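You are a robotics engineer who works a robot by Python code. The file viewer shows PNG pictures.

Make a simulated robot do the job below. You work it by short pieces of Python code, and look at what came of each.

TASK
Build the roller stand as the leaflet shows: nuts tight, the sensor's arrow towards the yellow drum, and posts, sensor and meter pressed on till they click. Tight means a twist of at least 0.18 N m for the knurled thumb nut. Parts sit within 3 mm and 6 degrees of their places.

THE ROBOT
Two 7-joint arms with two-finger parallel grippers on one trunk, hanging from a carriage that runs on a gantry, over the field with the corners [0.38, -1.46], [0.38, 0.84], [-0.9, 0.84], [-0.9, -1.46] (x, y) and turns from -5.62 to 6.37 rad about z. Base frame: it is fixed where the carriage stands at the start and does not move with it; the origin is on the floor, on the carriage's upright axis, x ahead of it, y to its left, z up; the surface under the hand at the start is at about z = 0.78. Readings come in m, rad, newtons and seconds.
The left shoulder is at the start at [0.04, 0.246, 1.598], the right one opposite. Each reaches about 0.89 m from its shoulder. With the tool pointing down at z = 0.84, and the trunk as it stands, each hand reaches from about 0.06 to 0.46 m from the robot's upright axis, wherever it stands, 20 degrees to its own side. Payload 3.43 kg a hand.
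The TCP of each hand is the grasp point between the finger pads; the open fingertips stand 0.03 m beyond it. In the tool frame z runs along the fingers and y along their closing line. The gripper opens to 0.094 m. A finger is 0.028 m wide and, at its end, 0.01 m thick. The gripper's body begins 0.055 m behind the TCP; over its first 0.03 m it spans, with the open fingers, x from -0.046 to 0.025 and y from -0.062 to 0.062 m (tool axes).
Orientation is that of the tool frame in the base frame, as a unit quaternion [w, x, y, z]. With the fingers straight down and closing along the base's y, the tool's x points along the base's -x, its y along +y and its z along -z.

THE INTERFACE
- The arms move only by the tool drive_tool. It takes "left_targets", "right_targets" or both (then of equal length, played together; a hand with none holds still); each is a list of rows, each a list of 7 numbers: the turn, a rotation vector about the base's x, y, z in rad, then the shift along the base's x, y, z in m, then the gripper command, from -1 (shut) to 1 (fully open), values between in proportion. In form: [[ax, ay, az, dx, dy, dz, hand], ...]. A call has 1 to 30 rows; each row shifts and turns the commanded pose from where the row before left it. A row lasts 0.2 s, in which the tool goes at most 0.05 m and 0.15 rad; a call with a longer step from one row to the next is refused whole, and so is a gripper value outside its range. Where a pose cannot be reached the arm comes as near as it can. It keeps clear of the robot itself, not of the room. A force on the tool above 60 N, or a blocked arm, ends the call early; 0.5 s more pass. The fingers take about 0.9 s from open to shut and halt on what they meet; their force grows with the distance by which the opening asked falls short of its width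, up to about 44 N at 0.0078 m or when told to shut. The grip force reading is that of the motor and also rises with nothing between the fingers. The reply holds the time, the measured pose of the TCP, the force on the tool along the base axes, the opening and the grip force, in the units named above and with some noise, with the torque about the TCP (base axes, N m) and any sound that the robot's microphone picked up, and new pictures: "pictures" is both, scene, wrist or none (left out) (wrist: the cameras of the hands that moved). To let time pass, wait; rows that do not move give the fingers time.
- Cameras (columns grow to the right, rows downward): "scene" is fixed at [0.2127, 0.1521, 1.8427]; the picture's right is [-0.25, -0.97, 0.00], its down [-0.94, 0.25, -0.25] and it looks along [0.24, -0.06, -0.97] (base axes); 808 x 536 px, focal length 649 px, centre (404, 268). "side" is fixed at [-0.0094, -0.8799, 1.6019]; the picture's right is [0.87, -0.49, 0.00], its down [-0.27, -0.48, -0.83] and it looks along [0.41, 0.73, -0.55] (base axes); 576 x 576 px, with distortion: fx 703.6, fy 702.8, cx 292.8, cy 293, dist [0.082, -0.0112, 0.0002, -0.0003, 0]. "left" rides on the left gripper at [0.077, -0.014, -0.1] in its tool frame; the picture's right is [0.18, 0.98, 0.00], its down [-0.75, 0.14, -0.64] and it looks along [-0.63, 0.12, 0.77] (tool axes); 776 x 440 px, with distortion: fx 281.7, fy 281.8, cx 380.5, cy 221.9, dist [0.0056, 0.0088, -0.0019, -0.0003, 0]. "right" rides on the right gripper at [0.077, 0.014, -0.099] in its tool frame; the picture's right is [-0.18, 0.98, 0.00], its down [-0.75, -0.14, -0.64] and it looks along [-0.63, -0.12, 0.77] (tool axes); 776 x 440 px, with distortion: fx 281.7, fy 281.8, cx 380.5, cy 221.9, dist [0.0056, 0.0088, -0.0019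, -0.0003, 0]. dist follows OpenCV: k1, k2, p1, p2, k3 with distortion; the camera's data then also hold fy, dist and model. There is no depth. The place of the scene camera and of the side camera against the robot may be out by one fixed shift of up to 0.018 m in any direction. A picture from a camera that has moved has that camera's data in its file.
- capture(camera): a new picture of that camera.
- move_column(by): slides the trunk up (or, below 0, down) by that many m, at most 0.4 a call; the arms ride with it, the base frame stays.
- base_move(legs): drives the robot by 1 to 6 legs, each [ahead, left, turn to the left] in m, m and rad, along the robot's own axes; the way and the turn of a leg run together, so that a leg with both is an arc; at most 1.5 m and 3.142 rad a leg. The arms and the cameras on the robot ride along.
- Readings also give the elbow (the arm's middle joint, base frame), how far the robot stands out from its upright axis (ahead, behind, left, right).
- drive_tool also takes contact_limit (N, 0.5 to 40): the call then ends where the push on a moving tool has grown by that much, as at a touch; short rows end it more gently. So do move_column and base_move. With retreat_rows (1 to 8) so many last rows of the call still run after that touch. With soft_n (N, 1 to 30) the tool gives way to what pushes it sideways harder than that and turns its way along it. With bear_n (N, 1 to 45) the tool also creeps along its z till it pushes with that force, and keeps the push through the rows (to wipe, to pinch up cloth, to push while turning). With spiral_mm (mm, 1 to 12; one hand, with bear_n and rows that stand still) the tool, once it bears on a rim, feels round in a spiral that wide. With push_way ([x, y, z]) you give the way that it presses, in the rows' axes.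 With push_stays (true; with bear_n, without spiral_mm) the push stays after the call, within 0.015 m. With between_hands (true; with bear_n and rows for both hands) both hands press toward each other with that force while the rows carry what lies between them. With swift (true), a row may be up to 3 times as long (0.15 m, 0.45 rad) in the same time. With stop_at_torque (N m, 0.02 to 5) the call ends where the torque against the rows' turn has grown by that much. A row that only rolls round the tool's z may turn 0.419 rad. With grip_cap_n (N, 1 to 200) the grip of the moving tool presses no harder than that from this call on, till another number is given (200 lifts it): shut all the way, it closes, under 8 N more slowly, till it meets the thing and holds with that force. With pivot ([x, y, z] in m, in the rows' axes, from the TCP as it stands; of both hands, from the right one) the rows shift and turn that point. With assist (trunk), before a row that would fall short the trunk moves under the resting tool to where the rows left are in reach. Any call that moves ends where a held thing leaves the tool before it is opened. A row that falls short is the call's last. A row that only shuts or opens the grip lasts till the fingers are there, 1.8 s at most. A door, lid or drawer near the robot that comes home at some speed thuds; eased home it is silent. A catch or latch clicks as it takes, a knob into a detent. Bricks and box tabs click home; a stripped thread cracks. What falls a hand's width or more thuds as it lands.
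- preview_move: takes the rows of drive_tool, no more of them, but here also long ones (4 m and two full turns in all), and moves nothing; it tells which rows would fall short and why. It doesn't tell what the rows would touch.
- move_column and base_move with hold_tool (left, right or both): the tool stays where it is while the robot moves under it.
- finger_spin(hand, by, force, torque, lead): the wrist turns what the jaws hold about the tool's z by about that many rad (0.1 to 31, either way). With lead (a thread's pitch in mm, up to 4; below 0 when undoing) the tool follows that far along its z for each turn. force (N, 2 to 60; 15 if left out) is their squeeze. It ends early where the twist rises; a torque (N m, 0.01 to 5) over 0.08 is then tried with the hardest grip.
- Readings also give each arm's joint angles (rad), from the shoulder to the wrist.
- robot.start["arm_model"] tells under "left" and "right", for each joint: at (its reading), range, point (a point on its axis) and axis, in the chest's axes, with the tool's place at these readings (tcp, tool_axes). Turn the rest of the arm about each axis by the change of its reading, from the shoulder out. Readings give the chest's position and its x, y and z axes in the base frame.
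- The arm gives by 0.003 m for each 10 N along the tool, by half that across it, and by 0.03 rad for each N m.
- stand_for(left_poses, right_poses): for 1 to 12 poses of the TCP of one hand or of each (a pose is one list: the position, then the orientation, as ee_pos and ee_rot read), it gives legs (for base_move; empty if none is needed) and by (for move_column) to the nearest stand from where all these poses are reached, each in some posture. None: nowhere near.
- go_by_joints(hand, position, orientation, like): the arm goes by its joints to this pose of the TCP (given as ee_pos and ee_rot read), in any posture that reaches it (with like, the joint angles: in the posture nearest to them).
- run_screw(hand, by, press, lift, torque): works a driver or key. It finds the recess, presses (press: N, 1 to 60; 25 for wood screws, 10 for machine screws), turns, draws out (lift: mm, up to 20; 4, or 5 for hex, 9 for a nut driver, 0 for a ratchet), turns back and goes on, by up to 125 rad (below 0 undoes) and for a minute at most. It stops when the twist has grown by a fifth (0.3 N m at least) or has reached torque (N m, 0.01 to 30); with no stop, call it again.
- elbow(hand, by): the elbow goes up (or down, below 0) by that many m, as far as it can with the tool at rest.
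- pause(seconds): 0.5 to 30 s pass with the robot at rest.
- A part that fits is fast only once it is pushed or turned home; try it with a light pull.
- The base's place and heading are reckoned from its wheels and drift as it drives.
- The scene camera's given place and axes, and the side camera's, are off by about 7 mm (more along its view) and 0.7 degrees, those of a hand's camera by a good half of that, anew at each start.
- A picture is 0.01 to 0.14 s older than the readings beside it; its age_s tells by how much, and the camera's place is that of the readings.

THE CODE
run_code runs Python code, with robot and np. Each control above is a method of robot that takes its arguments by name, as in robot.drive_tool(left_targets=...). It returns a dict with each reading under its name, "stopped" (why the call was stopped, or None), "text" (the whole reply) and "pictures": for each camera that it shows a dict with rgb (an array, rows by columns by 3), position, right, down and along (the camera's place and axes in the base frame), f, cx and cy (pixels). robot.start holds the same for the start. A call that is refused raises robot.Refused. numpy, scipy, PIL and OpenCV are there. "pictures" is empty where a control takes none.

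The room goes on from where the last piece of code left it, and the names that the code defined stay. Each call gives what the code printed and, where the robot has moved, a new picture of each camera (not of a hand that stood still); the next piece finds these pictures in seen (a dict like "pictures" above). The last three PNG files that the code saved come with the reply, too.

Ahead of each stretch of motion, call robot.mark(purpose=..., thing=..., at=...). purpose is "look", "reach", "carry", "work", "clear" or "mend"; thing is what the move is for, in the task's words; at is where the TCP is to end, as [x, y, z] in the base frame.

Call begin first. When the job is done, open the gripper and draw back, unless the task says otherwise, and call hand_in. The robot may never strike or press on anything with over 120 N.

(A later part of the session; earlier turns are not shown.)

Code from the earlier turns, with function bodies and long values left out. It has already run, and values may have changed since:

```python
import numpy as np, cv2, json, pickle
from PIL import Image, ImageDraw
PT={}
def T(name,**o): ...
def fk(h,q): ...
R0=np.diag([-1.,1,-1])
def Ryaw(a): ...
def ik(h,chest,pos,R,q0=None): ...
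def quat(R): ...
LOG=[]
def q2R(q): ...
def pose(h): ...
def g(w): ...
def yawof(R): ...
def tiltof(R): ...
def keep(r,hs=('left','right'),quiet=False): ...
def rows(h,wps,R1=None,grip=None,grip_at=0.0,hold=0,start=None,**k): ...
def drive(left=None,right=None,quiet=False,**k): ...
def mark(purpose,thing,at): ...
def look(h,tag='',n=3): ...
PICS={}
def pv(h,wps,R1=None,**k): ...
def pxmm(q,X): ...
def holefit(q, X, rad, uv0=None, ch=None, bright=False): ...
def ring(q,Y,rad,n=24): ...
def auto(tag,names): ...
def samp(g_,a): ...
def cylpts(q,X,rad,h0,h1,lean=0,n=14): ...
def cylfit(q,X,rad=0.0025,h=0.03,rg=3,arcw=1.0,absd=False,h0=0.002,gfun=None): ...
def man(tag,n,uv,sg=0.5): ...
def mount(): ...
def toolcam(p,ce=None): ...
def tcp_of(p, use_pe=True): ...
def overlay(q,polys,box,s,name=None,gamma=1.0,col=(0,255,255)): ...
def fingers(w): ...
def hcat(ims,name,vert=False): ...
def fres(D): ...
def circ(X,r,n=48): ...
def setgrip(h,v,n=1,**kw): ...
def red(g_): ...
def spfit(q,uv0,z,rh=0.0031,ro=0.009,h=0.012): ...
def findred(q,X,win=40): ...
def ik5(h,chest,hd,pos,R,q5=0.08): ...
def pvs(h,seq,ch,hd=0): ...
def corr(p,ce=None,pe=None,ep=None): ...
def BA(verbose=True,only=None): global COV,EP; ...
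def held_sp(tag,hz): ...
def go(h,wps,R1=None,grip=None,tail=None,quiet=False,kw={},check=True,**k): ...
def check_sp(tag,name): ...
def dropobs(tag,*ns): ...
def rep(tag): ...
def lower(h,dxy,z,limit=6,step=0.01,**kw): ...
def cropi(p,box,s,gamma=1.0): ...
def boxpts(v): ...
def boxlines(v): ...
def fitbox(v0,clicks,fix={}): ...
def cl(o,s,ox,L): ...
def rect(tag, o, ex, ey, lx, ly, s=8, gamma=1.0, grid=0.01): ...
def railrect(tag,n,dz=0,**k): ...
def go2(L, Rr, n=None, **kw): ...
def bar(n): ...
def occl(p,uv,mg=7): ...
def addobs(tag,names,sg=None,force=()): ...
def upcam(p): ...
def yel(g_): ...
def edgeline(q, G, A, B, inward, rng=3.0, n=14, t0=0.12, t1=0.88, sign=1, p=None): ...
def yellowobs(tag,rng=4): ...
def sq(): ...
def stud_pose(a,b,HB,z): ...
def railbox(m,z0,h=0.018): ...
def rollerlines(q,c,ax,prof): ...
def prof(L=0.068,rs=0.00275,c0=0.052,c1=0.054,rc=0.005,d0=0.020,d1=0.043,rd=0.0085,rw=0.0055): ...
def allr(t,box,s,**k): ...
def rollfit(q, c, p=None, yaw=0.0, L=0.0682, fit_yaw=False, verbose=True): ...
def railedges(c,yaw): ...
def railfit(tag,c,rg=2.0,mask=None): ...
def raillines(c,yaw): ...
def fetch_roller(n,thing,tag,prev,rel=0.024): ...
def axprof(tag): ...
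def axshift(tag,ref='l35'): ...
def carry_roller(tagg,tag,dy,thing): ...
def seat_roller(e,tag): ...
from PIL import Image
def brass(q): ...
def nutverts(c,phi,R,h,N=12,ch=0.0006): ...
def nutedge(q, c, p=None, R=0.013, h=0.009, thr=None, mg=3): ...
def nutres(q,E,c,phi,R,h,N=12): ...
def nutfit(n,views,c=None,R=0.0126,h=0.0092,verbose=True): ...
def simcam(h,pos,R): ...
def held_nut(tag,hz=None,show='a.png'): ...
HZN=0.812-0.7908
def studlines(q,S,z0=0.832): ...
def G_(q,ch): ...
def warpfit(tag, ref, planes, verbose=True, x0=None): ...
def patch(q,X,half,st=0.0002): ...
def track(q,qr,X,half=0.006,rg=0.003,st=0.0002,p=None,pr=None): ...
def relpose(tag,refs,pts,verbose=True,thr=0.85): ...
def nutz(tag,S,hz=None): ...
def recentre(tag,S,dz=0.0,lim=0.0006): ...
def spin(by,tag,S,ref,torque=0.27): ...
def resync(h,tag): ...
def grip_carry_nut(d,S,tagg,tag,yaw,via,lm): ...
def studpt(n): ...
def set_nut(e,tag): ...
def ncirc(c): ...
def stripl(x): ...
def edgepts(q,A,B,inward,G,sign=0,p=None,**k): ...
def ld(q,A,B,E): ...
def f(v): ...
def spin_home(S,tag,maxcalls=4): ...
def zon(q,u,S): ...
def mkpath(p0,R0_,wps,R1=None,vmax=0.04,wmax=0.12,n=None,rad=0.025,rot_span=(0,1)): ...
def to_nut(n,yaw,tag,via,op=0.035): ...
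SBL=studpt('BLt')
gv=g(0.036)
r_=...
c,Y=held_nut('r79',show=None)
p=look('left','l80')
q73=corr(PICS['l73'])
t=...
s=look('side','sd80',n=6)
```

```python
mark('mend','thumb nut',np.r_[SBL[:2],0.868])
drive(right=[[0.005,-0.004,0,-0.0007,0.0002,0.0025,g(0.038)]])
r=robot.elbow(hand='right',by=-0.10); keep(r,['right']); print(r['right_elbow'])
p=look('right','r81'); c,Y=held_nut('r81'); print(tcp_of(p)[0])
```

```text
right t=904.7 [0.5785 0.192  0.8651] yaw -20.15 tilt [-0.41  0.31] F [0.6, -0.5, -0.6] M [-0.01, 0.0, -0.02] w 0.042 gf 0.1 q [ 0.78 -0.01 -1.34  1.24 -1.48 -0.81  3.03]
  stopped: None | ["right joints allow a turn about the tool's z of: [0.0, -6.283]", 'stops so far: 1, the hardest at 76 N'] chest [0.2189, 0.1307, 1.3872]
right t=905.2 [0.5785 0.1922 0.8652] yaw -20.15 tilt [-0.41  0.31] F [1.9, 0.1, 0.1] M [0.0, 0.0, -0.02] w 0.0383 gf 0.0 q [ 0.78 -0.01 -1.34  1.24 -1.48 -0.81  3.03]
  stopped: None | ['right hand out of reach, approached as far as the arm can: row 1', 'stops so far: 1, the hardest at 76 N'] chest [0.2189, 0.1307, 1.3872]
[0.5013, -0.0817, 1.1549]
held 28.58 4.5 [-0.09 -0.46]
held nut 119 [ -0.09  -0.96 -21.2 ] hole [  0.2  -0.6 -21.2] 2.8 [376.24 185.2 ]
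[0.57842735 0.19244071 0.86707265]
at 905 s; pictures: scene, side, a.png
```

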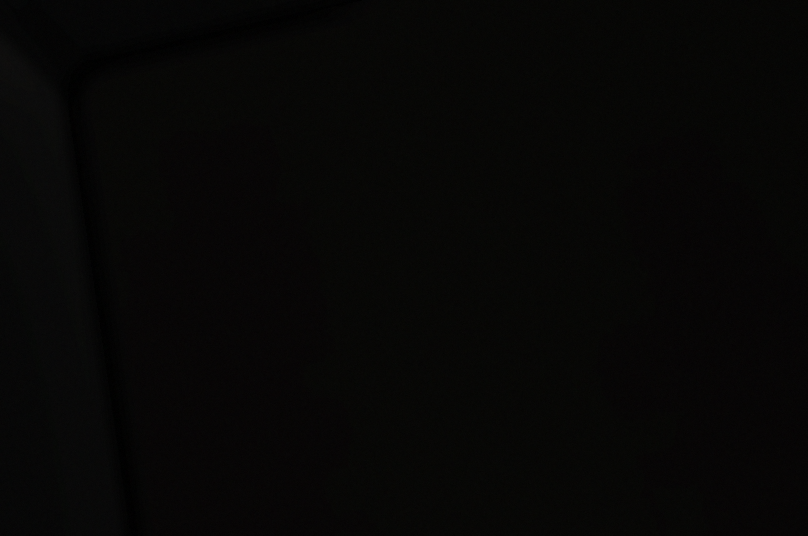

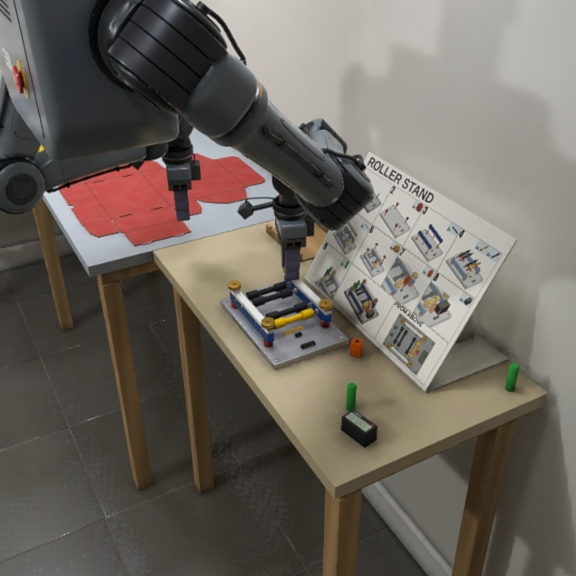

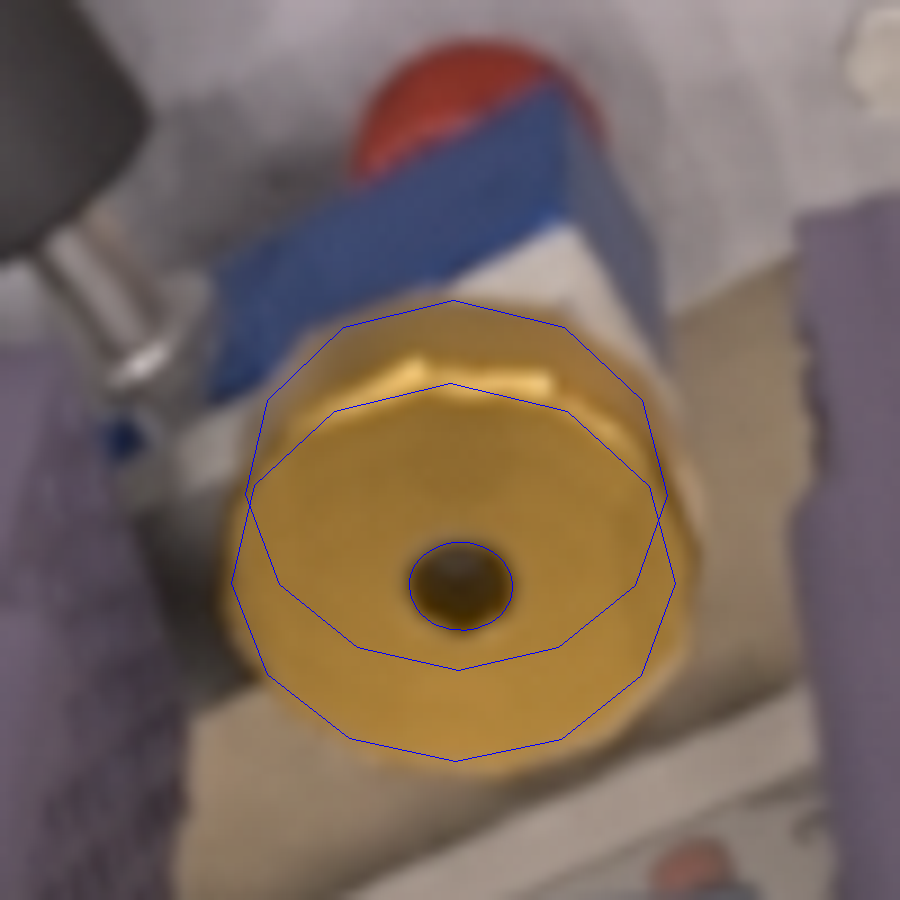

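```python
gv=g(0.038)
r_=[[0,0,0.1,0,0,0,gv],[0.005,-0.004,0.14,-0.0007,0.0002,0.002,gv],[0,0,0.3,0,0,0,gv]]+[[0,0,0.4,0,0,0,gv]]*4+[[0,0,0.2,0,0,0,gv],[0,0,0.04,0,0,0,gv]]
t=robot.preview_move(right_targets=r_)['text']; print(t[:200]); assert t.startswith('every')
drive(right=r_)
p=look('right','r82'); c,Y=held_nut('r82'); print(tcp_of(p)[0],np.degrees(yawof(tcp_of(p)[1])))
```

```text
every row is in reach
right t=907.4 [0.5776 0.1923 0.8683] yaw 116.15 tilt [0.06 0.1 ] F [0.2, 0.5, 0.4] M [0.02, 0.01, 0.01] w 0.0383 gf 0.1 q [ 1.2  -0.06 -1.96  1.36 -1.14 -0.29  0.97]
  stopped: None | ["right joints allow a turn about the tool's z of: [2.269, -4.363]", 'stops so far: 1, the hardest at 76 N'] chest [0.2189, 0.1307, 1.3878]
held 17.62 29.3 [1.95 1.55]
held nut 92 [  1.95   1.05 -21.2 ] hole [  2.59   1.88 -21.2 ] 2.18 [382.11 188.51]
[0.5788687 0.1924772 0.8672679] 116.39688608838172
at 907 s; pictures: scene, right, side, a.png
```

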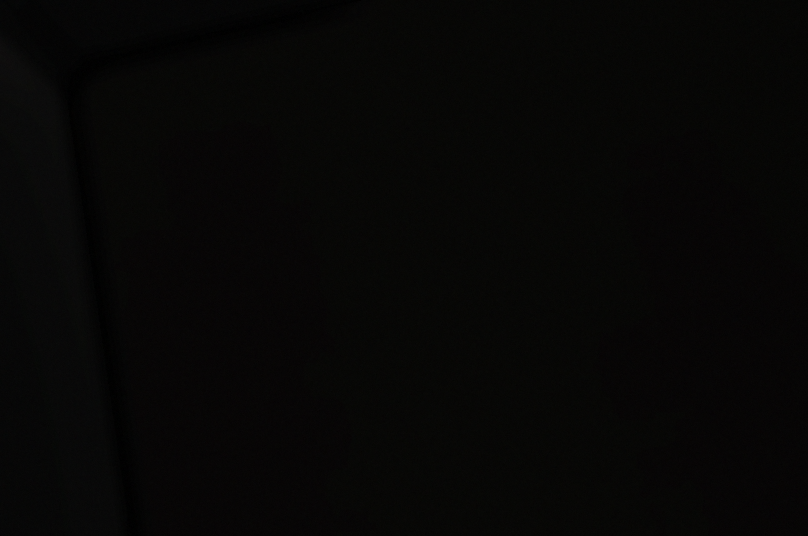

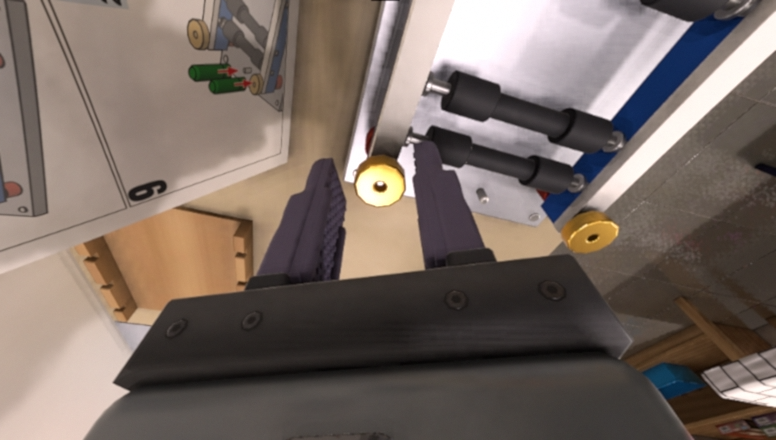

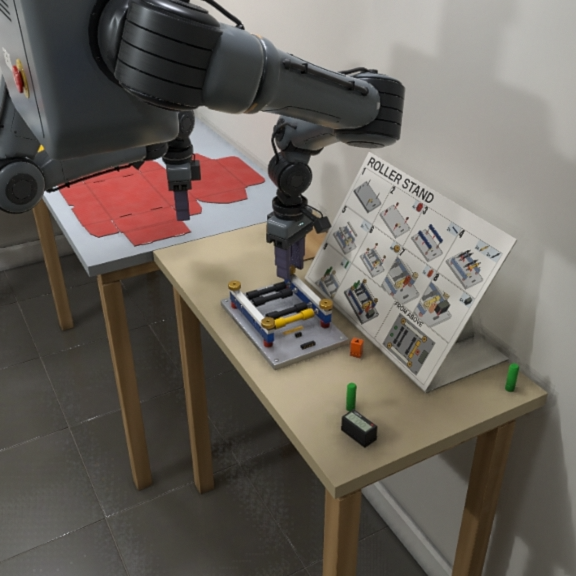

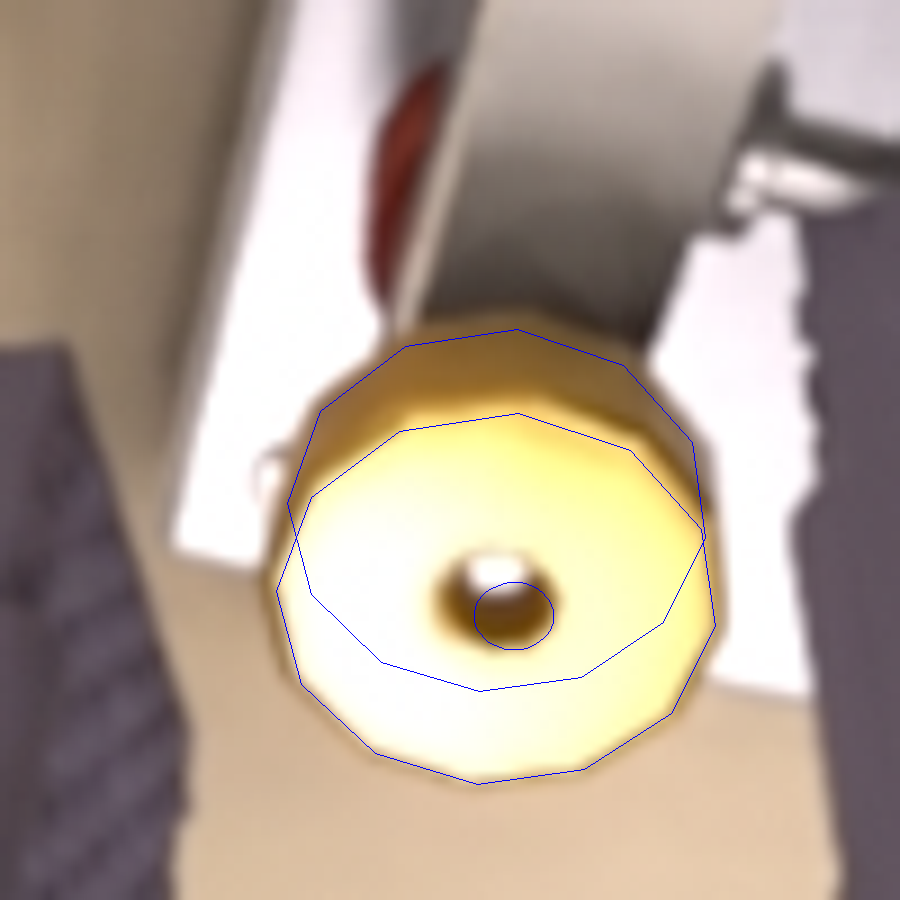

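```python
mark('work','thumb nut',np.r_[SBL[:2],0.868])
drive(right=[[0,0,0,-0.0015,0.0004,0,g(0.032)]],quiet=True)
r=spin(1.7,'r83',SBL,None); c,Y=held_nut('r83')
```

```text
right t=916.3 [0.5766 0.1924 0.8675] yaw 18.89 tilt [-0.02  0.11] F [0.1, -0.8, -0.4] M [-0.01, -0.01, 0.03] w 0.0386 gf 0.0 q [ 0.81  0.   -1.39  1.26 -1.46 -0.77  2.38]
  stopped: None | ['left_mean force: [0.0, -0.08, -0.04]', 'right_mean force: [0.61, -0.3, 0.64]', 'stops so far: 1, the hardest at 76 N', 'fingers rolled: 1.693', 'strokes: 2'] chest [0.2197, 0.1313, 1.3885]
held 31.99 2.9 [0.93 0.08]
held nut 119 [  0.93  -0.42 -21.2 ] hole [  0.81  -0.29 -21.2 ] 2.72 [377.09 186.16]
at 916 s; pictures: scene, right, side, a.png
```

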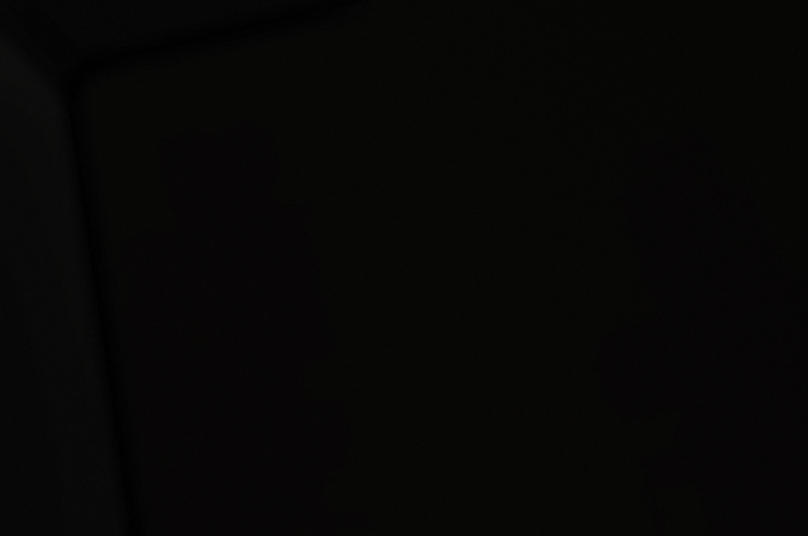

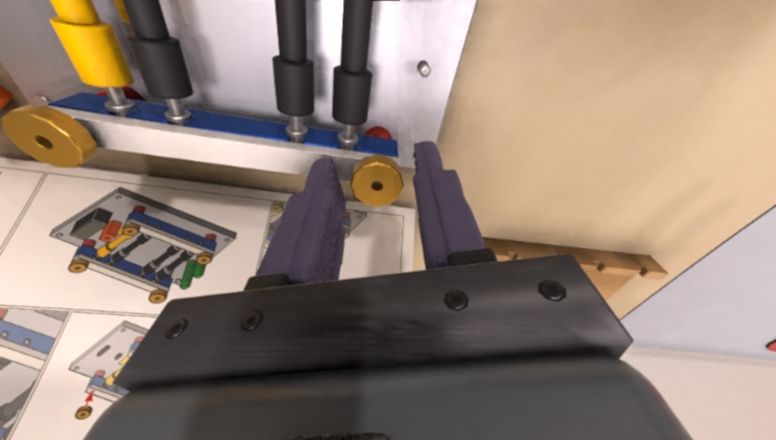

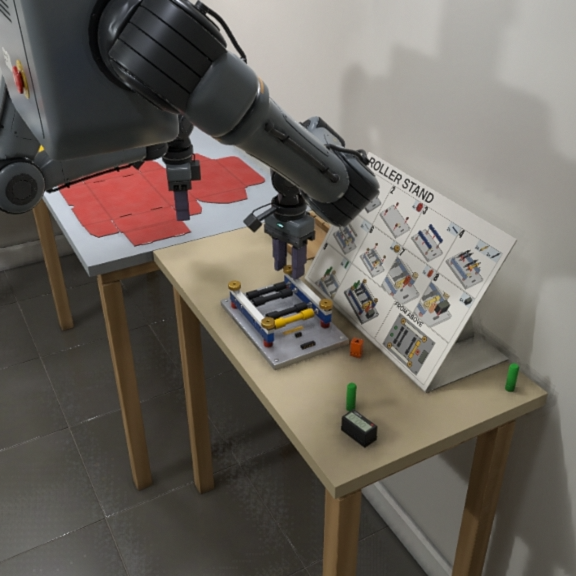

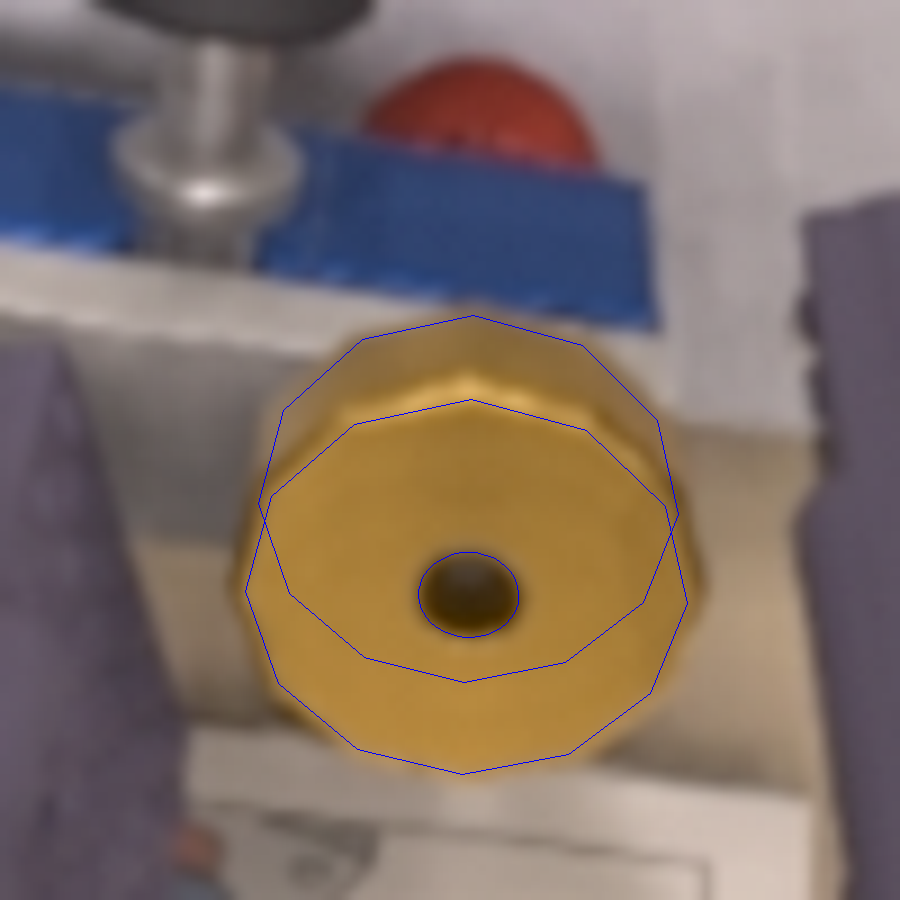

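```python
def restroke(tag,by=2.0,back=np.radians(122)):
    gv=g(0.036); w=np.array([0.12,0.3,0.4,0.4,0.4,0.35,0.16]); w*=back/w.sum()
    r_=[[0,0,float(a),0,0,0,gv] for a in w]
    t=robot.preview_move(right_targets=r_)['text']; assert t.startswith('every'),t
    drive(right=r_)
    p=look('right',tag+'a'); c,Y=held_nut(tag+'a',show=None); assert np.abs(c[:2]).max()<0.003
    r=spin(by,tag,SBL,None); c,Y=held_nut(tag); return r
r=restroke('r84')
p=look('left','l84',n=6); q=dict(q73); q['rgb']=p['rgb']; uu=holefit(q,np.r_[SBL[:2],0.847],0.0026,uv0=(143.7,306.2))[0]; print(uu.round(2),zon(q,uu,SBL).round(4)); cropi(p,(80,240,220,350),8,gamma=0.8).save('b.png')
```

```text
right t=918.1 [0.5771 0.1929 0.8671] yaw 141.10 tilt [-0.22  0.08] F [0.0, -0.1, -0.6] M [0.01, -0.01, 0.03] w 0.0359 gf 0.0 q [ 1.23 -0.08 -2.    1.37 -1.11 -0.26  0.57]
  stopped: None | ["right joints allow a turn about the tool's z of: [2.618, -4.014]", 'stops so far: 1, the hardest at 76 N'] chest [0.2197, 0.1314, 1.3882]
held 16.47 3.0 [1.4  0.75]
held nut 120 [  1.4    0.25 -21.2 ] hole [  0.96   0.51 -21.2 ] 2.97 [378.77 186.16]
right t=926.8 [0.5767 0.1925 0.867 ] yaw 26.13 tilt [ 0.03 -0.11] F [0.4, 0.4, 0.5] M [0.0, 0.03, 0.0] w 0.0387 gf 0.0 q [ 0.81  0.   -1.38  1.26 -1.46 -0.78  2.25]
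  stopped: None | ['left_mean force: [-0.07, -0.02, -0.01]', 'right_mean force: [0.43, -0.1, 0.67]', 'stops so far: 1, the hardest at 76 N', 'fingers rolled: 2.007', 'strokes: 2'] chest [0.2197, 0.1313, 1.3889]
held 36.61 29.6 [1.09 0.08]
held nut 120 [  1.09  -0.42 -21.2 ] hole [  0.99  -0.36 -21.2 ] 2.76 [377.03 186.49]
[140.85 305.75] [0.5754 0.1907 0.8476]
at 927 s; pictures: scene, right, side, a.png, b.png
```

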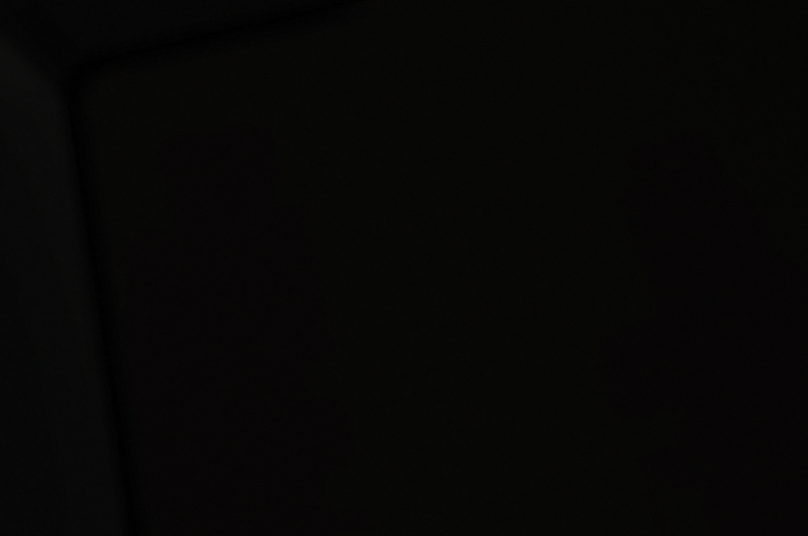

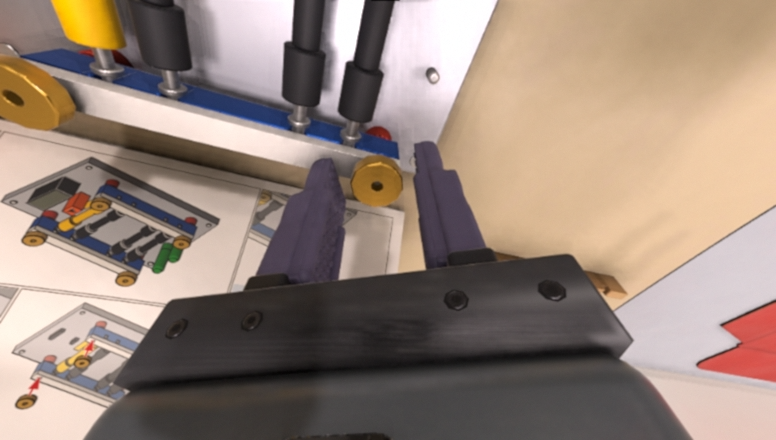

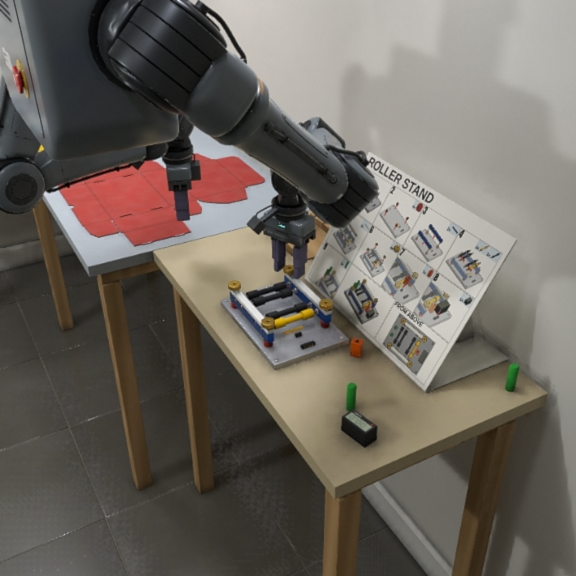

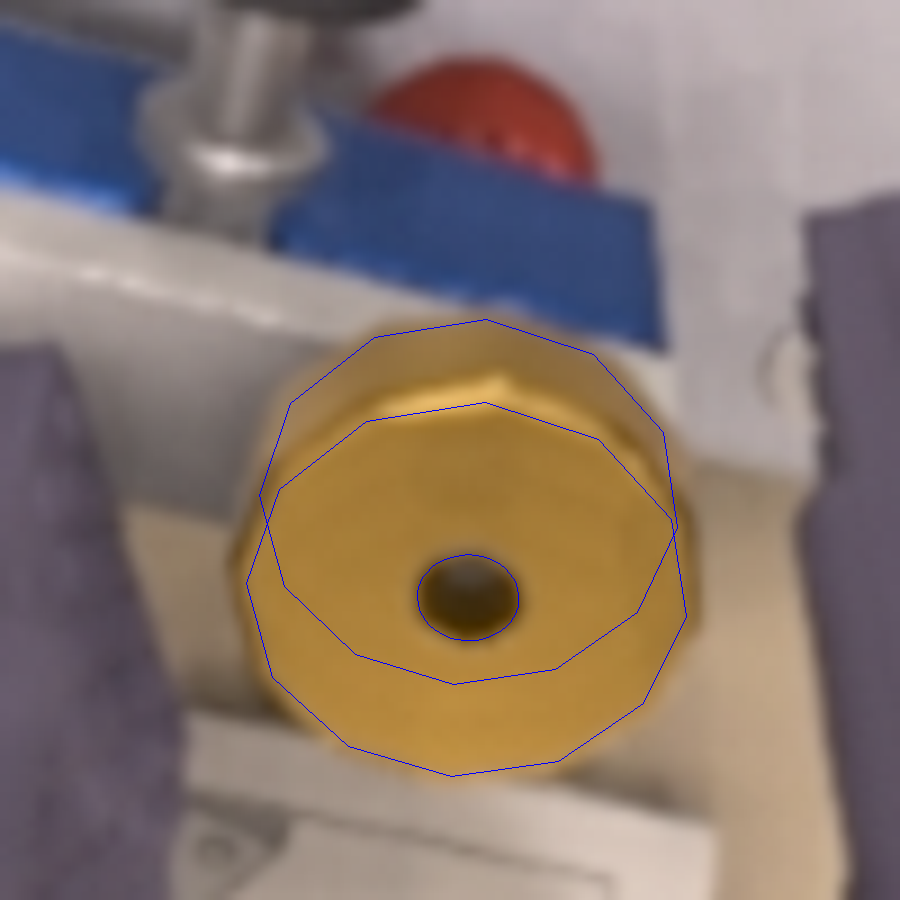

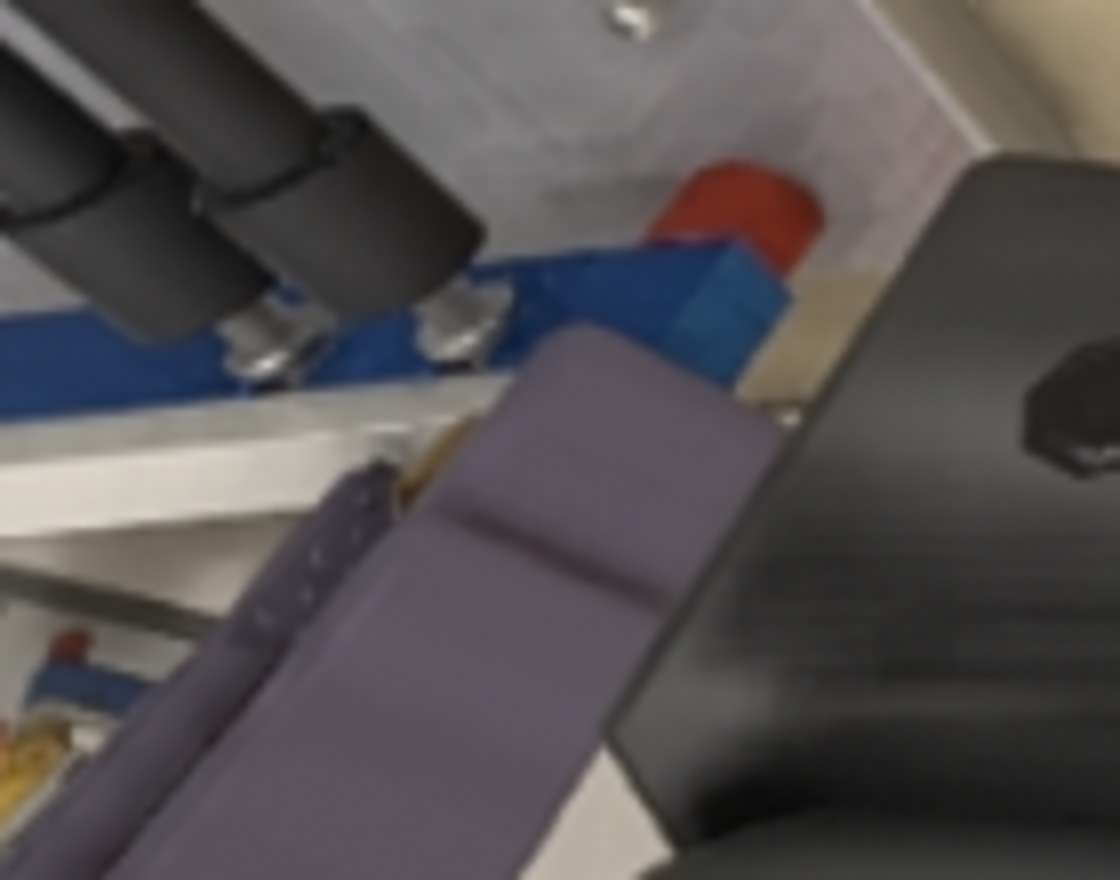

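```python
ims=[]
for t in ['r78_0','r79','r80_0','r80_1','r81','r82','r83','r84a','r84']:
    p=PICS[t]; q=corr(p); tp,Rt=tcp_of(p); qu=upcam(p); c0=np.array([0.001,-0.0003,-HZN])
    E=nutedge(qu,c0,p,mg=2); ph,d=nutfit('h',[(qu,E)],c=c0,verbose=False); c=c0+np.r_[d[0],0]
    X=tp+Rt@R0@c
    im=rect(q,X,[1,0,0],[0,-1,0],0.016,0.016,15,gamma=0.8,grid=0.005); dr=ImageDraw.Draw(im)
    for k in range(12):
        a=np.radians(24+15+30*k); dr.line([240+200*np.cos(a),240-200*np.sin(a),240+225*np.cos(a),240-225*np.sin(a)],fill=(0,0,255),width=1)
    dr.text((150,30),'%s yaw %.1f fit %.1f'%(t,np.degrees(yawof(Rt)),np.degrees(yawof(Rt)+ph)%30),fill=(255,0,0)); ims.append(im)
hcat(ims[:3],'a.png'); hcat(ims[3:6],'b.png'); hcat(ims[6:],'c.png')
print([ [l for l in L['text'].split('\n') if not l.startswith(('clock','left_','right_','trunk','robot','stands','chest'))] for L in LOG[-12:]])
```

```text
[["right joints allow a turn about the tool's z of: [3.142, -3.491]", 'stops so far: 1, the hardest at 76 N'], ['stops so far: 1, the hardest at 76 N', 'fingers rolled: 11.502', 'strokes: 9'], ['stops so far: 1, the hardest at 76 N', 'fingers rolled: 5.934', 'strokes: 3'], ["right joints allow a turn about the tool's z of: [0.349, -6.283]", 'stops so far: 1, the hardest at 76 N'], ['stops so far: 1, the hardest at 76 N', 'fingers rolled: 5.62', 'strokes: 9'], ["right joints allow a turn about the tool's z of: [0.0, -6.283]", 'stops so far: 1, the hardest at 76 N'], ['right hand out of reach, approached as far as the arm can: row 1', 'stops so far: 1, the hardest at 76 N'], ["right joints allow a turn about the tool's z of: [2.269, -4.363]", 'stops so far: 1, the hardest at 76 N'], ["right joints allow a turn about the tool's z of: [2.269, -4.363]", 'stops so far: 1, the hardest at 76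 N'], ['stops so far: 1, the hardest at 76 N', 'fingers rolled: 1.693', 'strokes: 2'], ["right joints allow a turn about the tool's z of: [2.618, -4.014]", 'stops so far: 1, the hardest at 76 N'], ['stops so far: 1, the hardest at 76 N', 'fingers rolled: 2.007', 'strokes: 2']]
at 927 s; pictures: a.png, b.png, c.png
```

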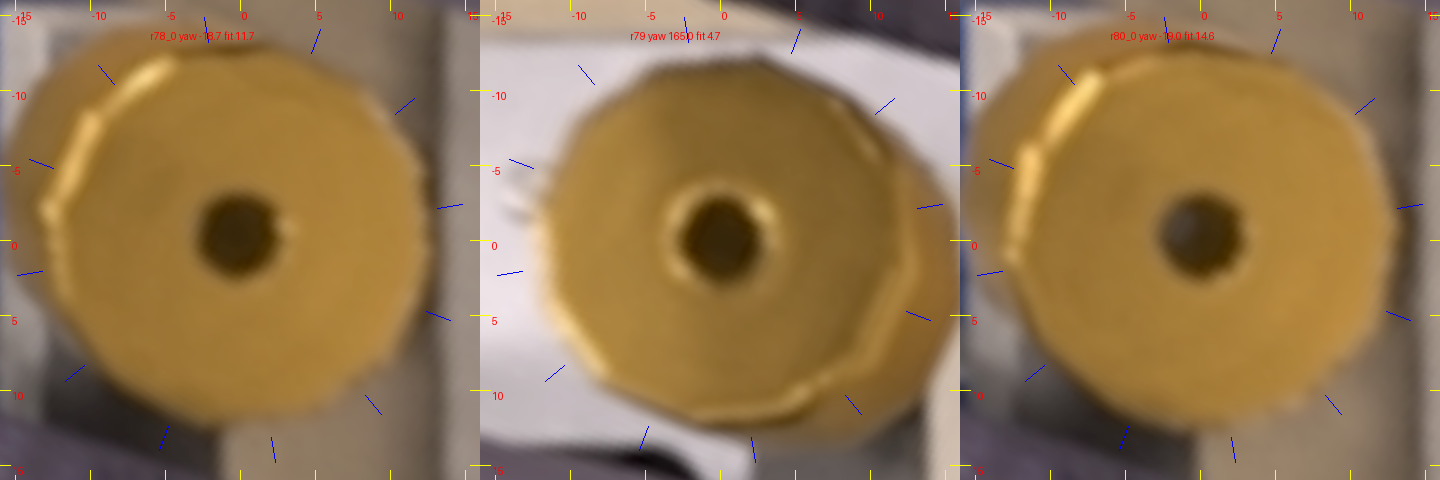

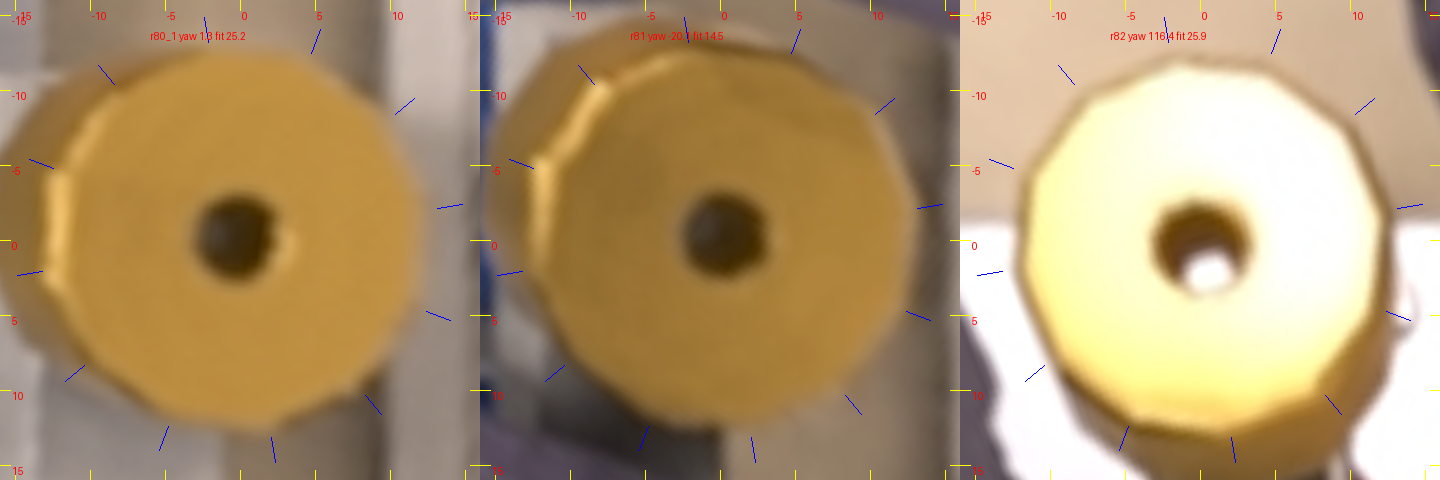

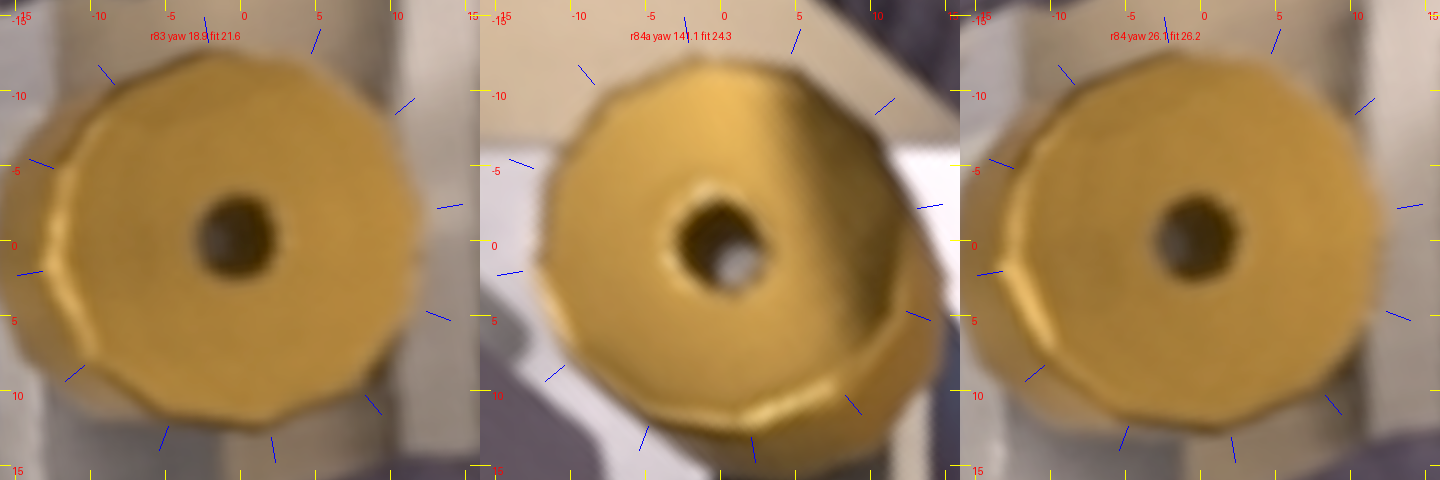

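```python
drive(right=[[0,0,np.radians(-4.6),0.0002,0.0001,0,g(0.029)],[0,0,0,0,0,0,g(0.029)]],quiet=True)
r=drive(right=[[0,0,0,0,0,0,-1]]*2,grip_cap_n=200)
M0=np.array(r['right_moment'])
r=drive(right=[[0,0,-0.003,0,0,0,-1]]*30,stop_at_torque=0.22)
p=look('right','r85'); print(np.degrees(yawof(tcp_of(p)[1])))
```

```text
right t=928.7 [0.5781 0.1917 0.8684] yaw 21.45 tilt [0. 0.] F [0.0, 0.5, -0.7] M [-0.22, 0.0, 0.01] w 0.0242 gf 44.5 q [ 0.84  0.01 -1.42  1.27 -1.44 -0.74  2.35]
  stopped: None | ['left_mean force: [0.31, 0.12, -0.1]', 'right_mean force: [-0.33, -0.33, -0.02]', "right joints allow a turn about the tool's z of: [0.698, -6.109]", 'stops so far: 1, the hardest at 76 N'] chest [0.2188, 0.1309, 1.3888]
right t=939.2 [0.5782 0.1917 0.8683] yaw 17.14 tilt [0.11 0.02] F [-0.4, 0.5, 0.0] M [0.14, -0.07, 0.27] w 0.0243 gf 44.0 q [ 0.98  0.   -1.63  1.31 -1.33 -0.55  2.53]
  stopped: None | ["right joints allow a turn about the tool's z of: [0.524, -6.109]", 'stops so far: 1, the hardest at 76 N'] chest [0.2189, 0.131, 1.3887]
17.057897095556505
at 939 s; pictures: scene, right, side
```

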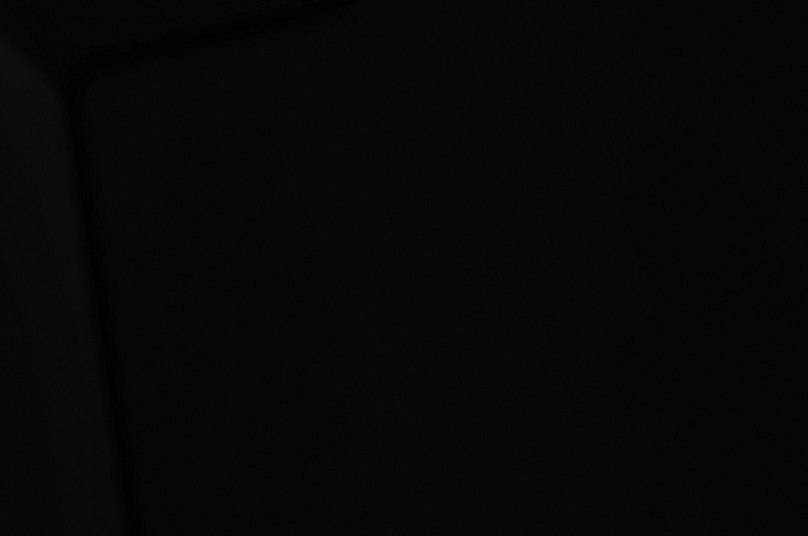

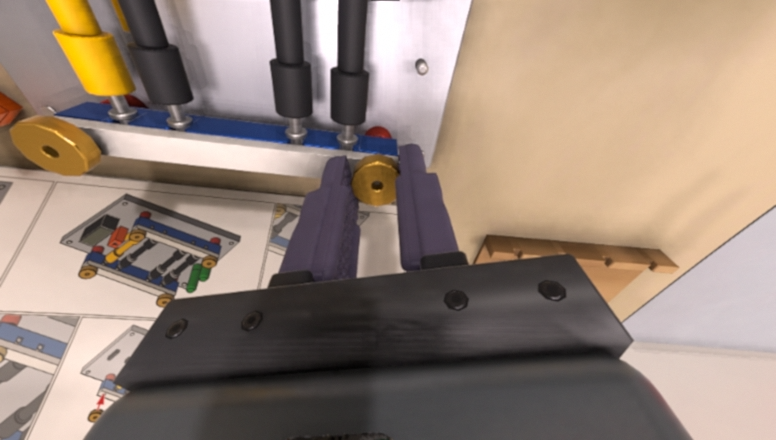

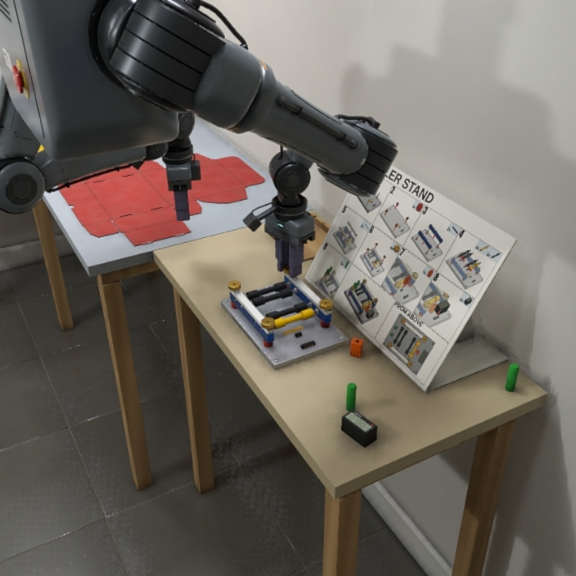

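```python
for i in range(2):
    r=robot.pause(seconds=0.5); keep(r,['right'])
ims=[]
for t in ['r84','r85']:
    p=PICS[t]; q=corr(p); tp,Rt=tcp_of(p); c,Y=held_nut(t,show=None); X=tp+Rt@R0@Y
    im=rect(q,X,[1,0,0],[0,-1,0],0.016,0.016,20,gamma=0.8,grid=0.005); dr=ImageDraw.Draw(im)
    for k in range(12):
        a=np.radians(24+15+30*k); dr.line([320+265*np.cos(a),320-265*np.sin(a),320+300*np.cos(a),320-300*np.sin(a)],fill=(0,0,255),width=1)
    ims.append(im)
hcat(ims,'a.png')
```

```text
right t=939.7 [0.5782 0.1917 0.8683] yaw 16.80 tilt [-0.02  0.11] F [0.5, 0.9, -0.2] M [-0.26, -0.05, 0.16] w 0.0243 gf 43.9 q [ 0.98  0.   -1.63  1.31 -1.33 -0.55  2.53]
  stopped: None | ['left_mean force: [-0.45, -0.06, -0.09]', 'right_mean force: [-0.22, 0.2, 0.19]', 'stops so far: 1, the hardest at 76 N'] chest [0.2189, 0.131, 1.3887]
right t=940.2 [0.5782 0.1917 0.8683] yaw 16.68 tilt [0.1  0.13] F [-0.8, -1.6, 0.5] M [0.17, 0.07, 0.01] w 0.0243 gf 43.6 q [ 0.98  0.   -1.63  1.31 -1.34 -0.55  2.53]
  stopped: None | ['left_mean force: [-0.08, -0.14, -0.2]', 'right_mean force: [0.19, -0.31, -0.2]', 'stops so far: 1, the hardest at 76 N'] chest [0.2189, 0.1309, 1.3887]
held 36.61 29.6 [1.09 0.08]
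held nut 120 [  1.09  -0.42 -21.2 ] hole [  0.99  -0.36 -21.2 ] 2.76 [377.03 186.49]
held 41.49 26.8 [ 0.41 -0.4 ]
held nut 84 [  0.41  -0.9  -21.2 ] hole [  0.5   -0.21 -21.2 ] 2.7 [377.13 185.6 ]
at 940 s; pictures: scene, side, a.png
```

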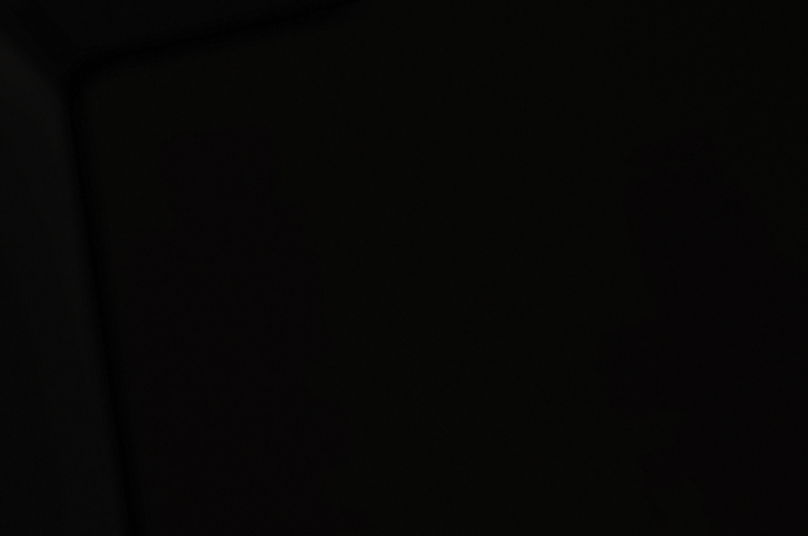

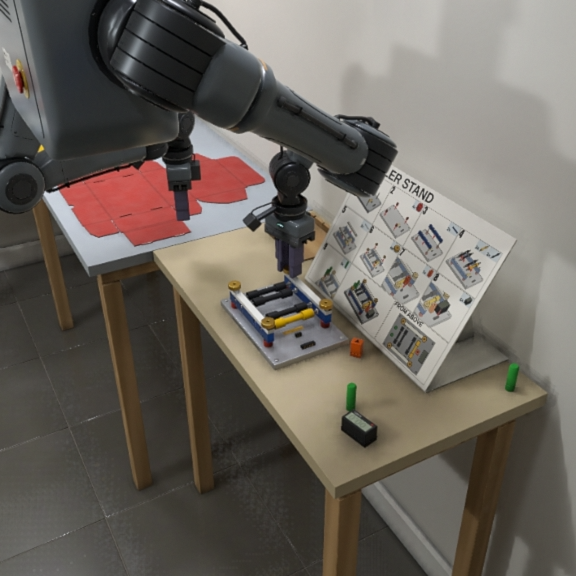

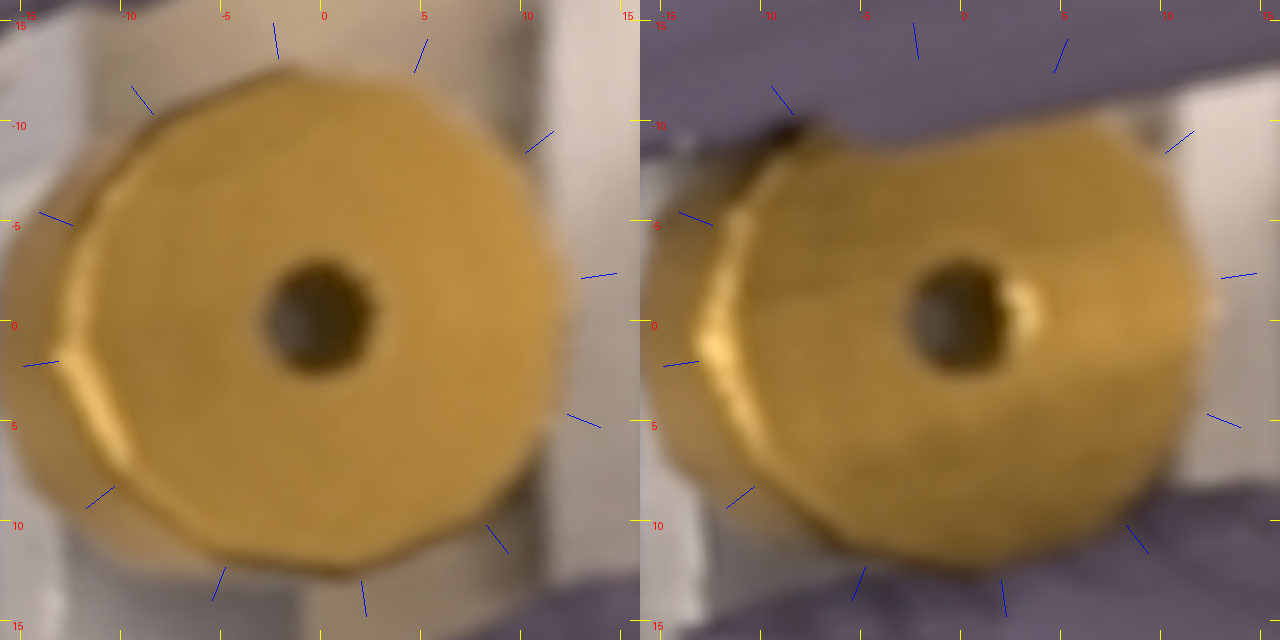

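```python
r=drive(right=[[0,0,-0.007,0,0,0,-1]]*30,stop_at_torque=0.24)
p=look('right','r86'); print(np.degrees(yawof(tcp_of(p)[1])))
def nutview(ts,name='a.png'):
    ims=[]
    for t in ts:
        p=PICS[t]; q=corr(p); tp,Rt=tcp_of(p); c,Y=held_nut(t,show=None); X=tp+Rt@R0@Y
        im=rect(q,X,[1,0,0],[0,-1,0],0.016,0.016,20,gamma=0.8,grid=0.005); dr=ImageDraw.Draw(im)
        for k in range(12):
            a=np.radians(24+15+30*k); dr.line([320+265*np.cos(a),320-265*np.sin(a),320+300*np.cos(a),320-300*np.sin(a)],fill=(0,0,255),width=1)
        ims.append(im)
    hcat(ims,name)
nutview(['r85','r86'])
```

```text
right t=941.8 [0.5781 0.1917 0.8683] yaw 16.10 tilt [0.1  0.13] F [-0.7, 0.4, -0.1] M [-0.23, 0.0, 0.01] w 0.0243 gf 43.9 q [ 0.97  0.   -1.63  1.31 -1.34 -0.55  2.54]
  stopped: stopped in row 3 (right hand): the torque grew by the amount asked; the commanded pose is now the measured one | ["right joints allow a turn about the tool's z of: [0.524, -6.109]", 'stops so far: 1, the hardest at 76 N', 'stopped in row 3 (right hand): the torque grew by the amount asked; the commanded pose is now the measured one'] chest [0.2189, 0.131, 1.3887]
15.904340981387167
held 41.49 26.8 [ 0.41 -0.4 ]
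held nut 84 [  0.41  -0.9  -21.2 ] hole [  0.5   -0.21 -21.2 ] 2.7 [377.13 185.6 ]
held 46.27 26.5 [ 0.25 -0.7 ]
held nut 86 [  0.25  -1.2  -21.2 ] hole [  0.52  -0.23 -21.2 ] 2.69 [377.11 185.65]
at 942 s; pictures: scene, side, a.png
```

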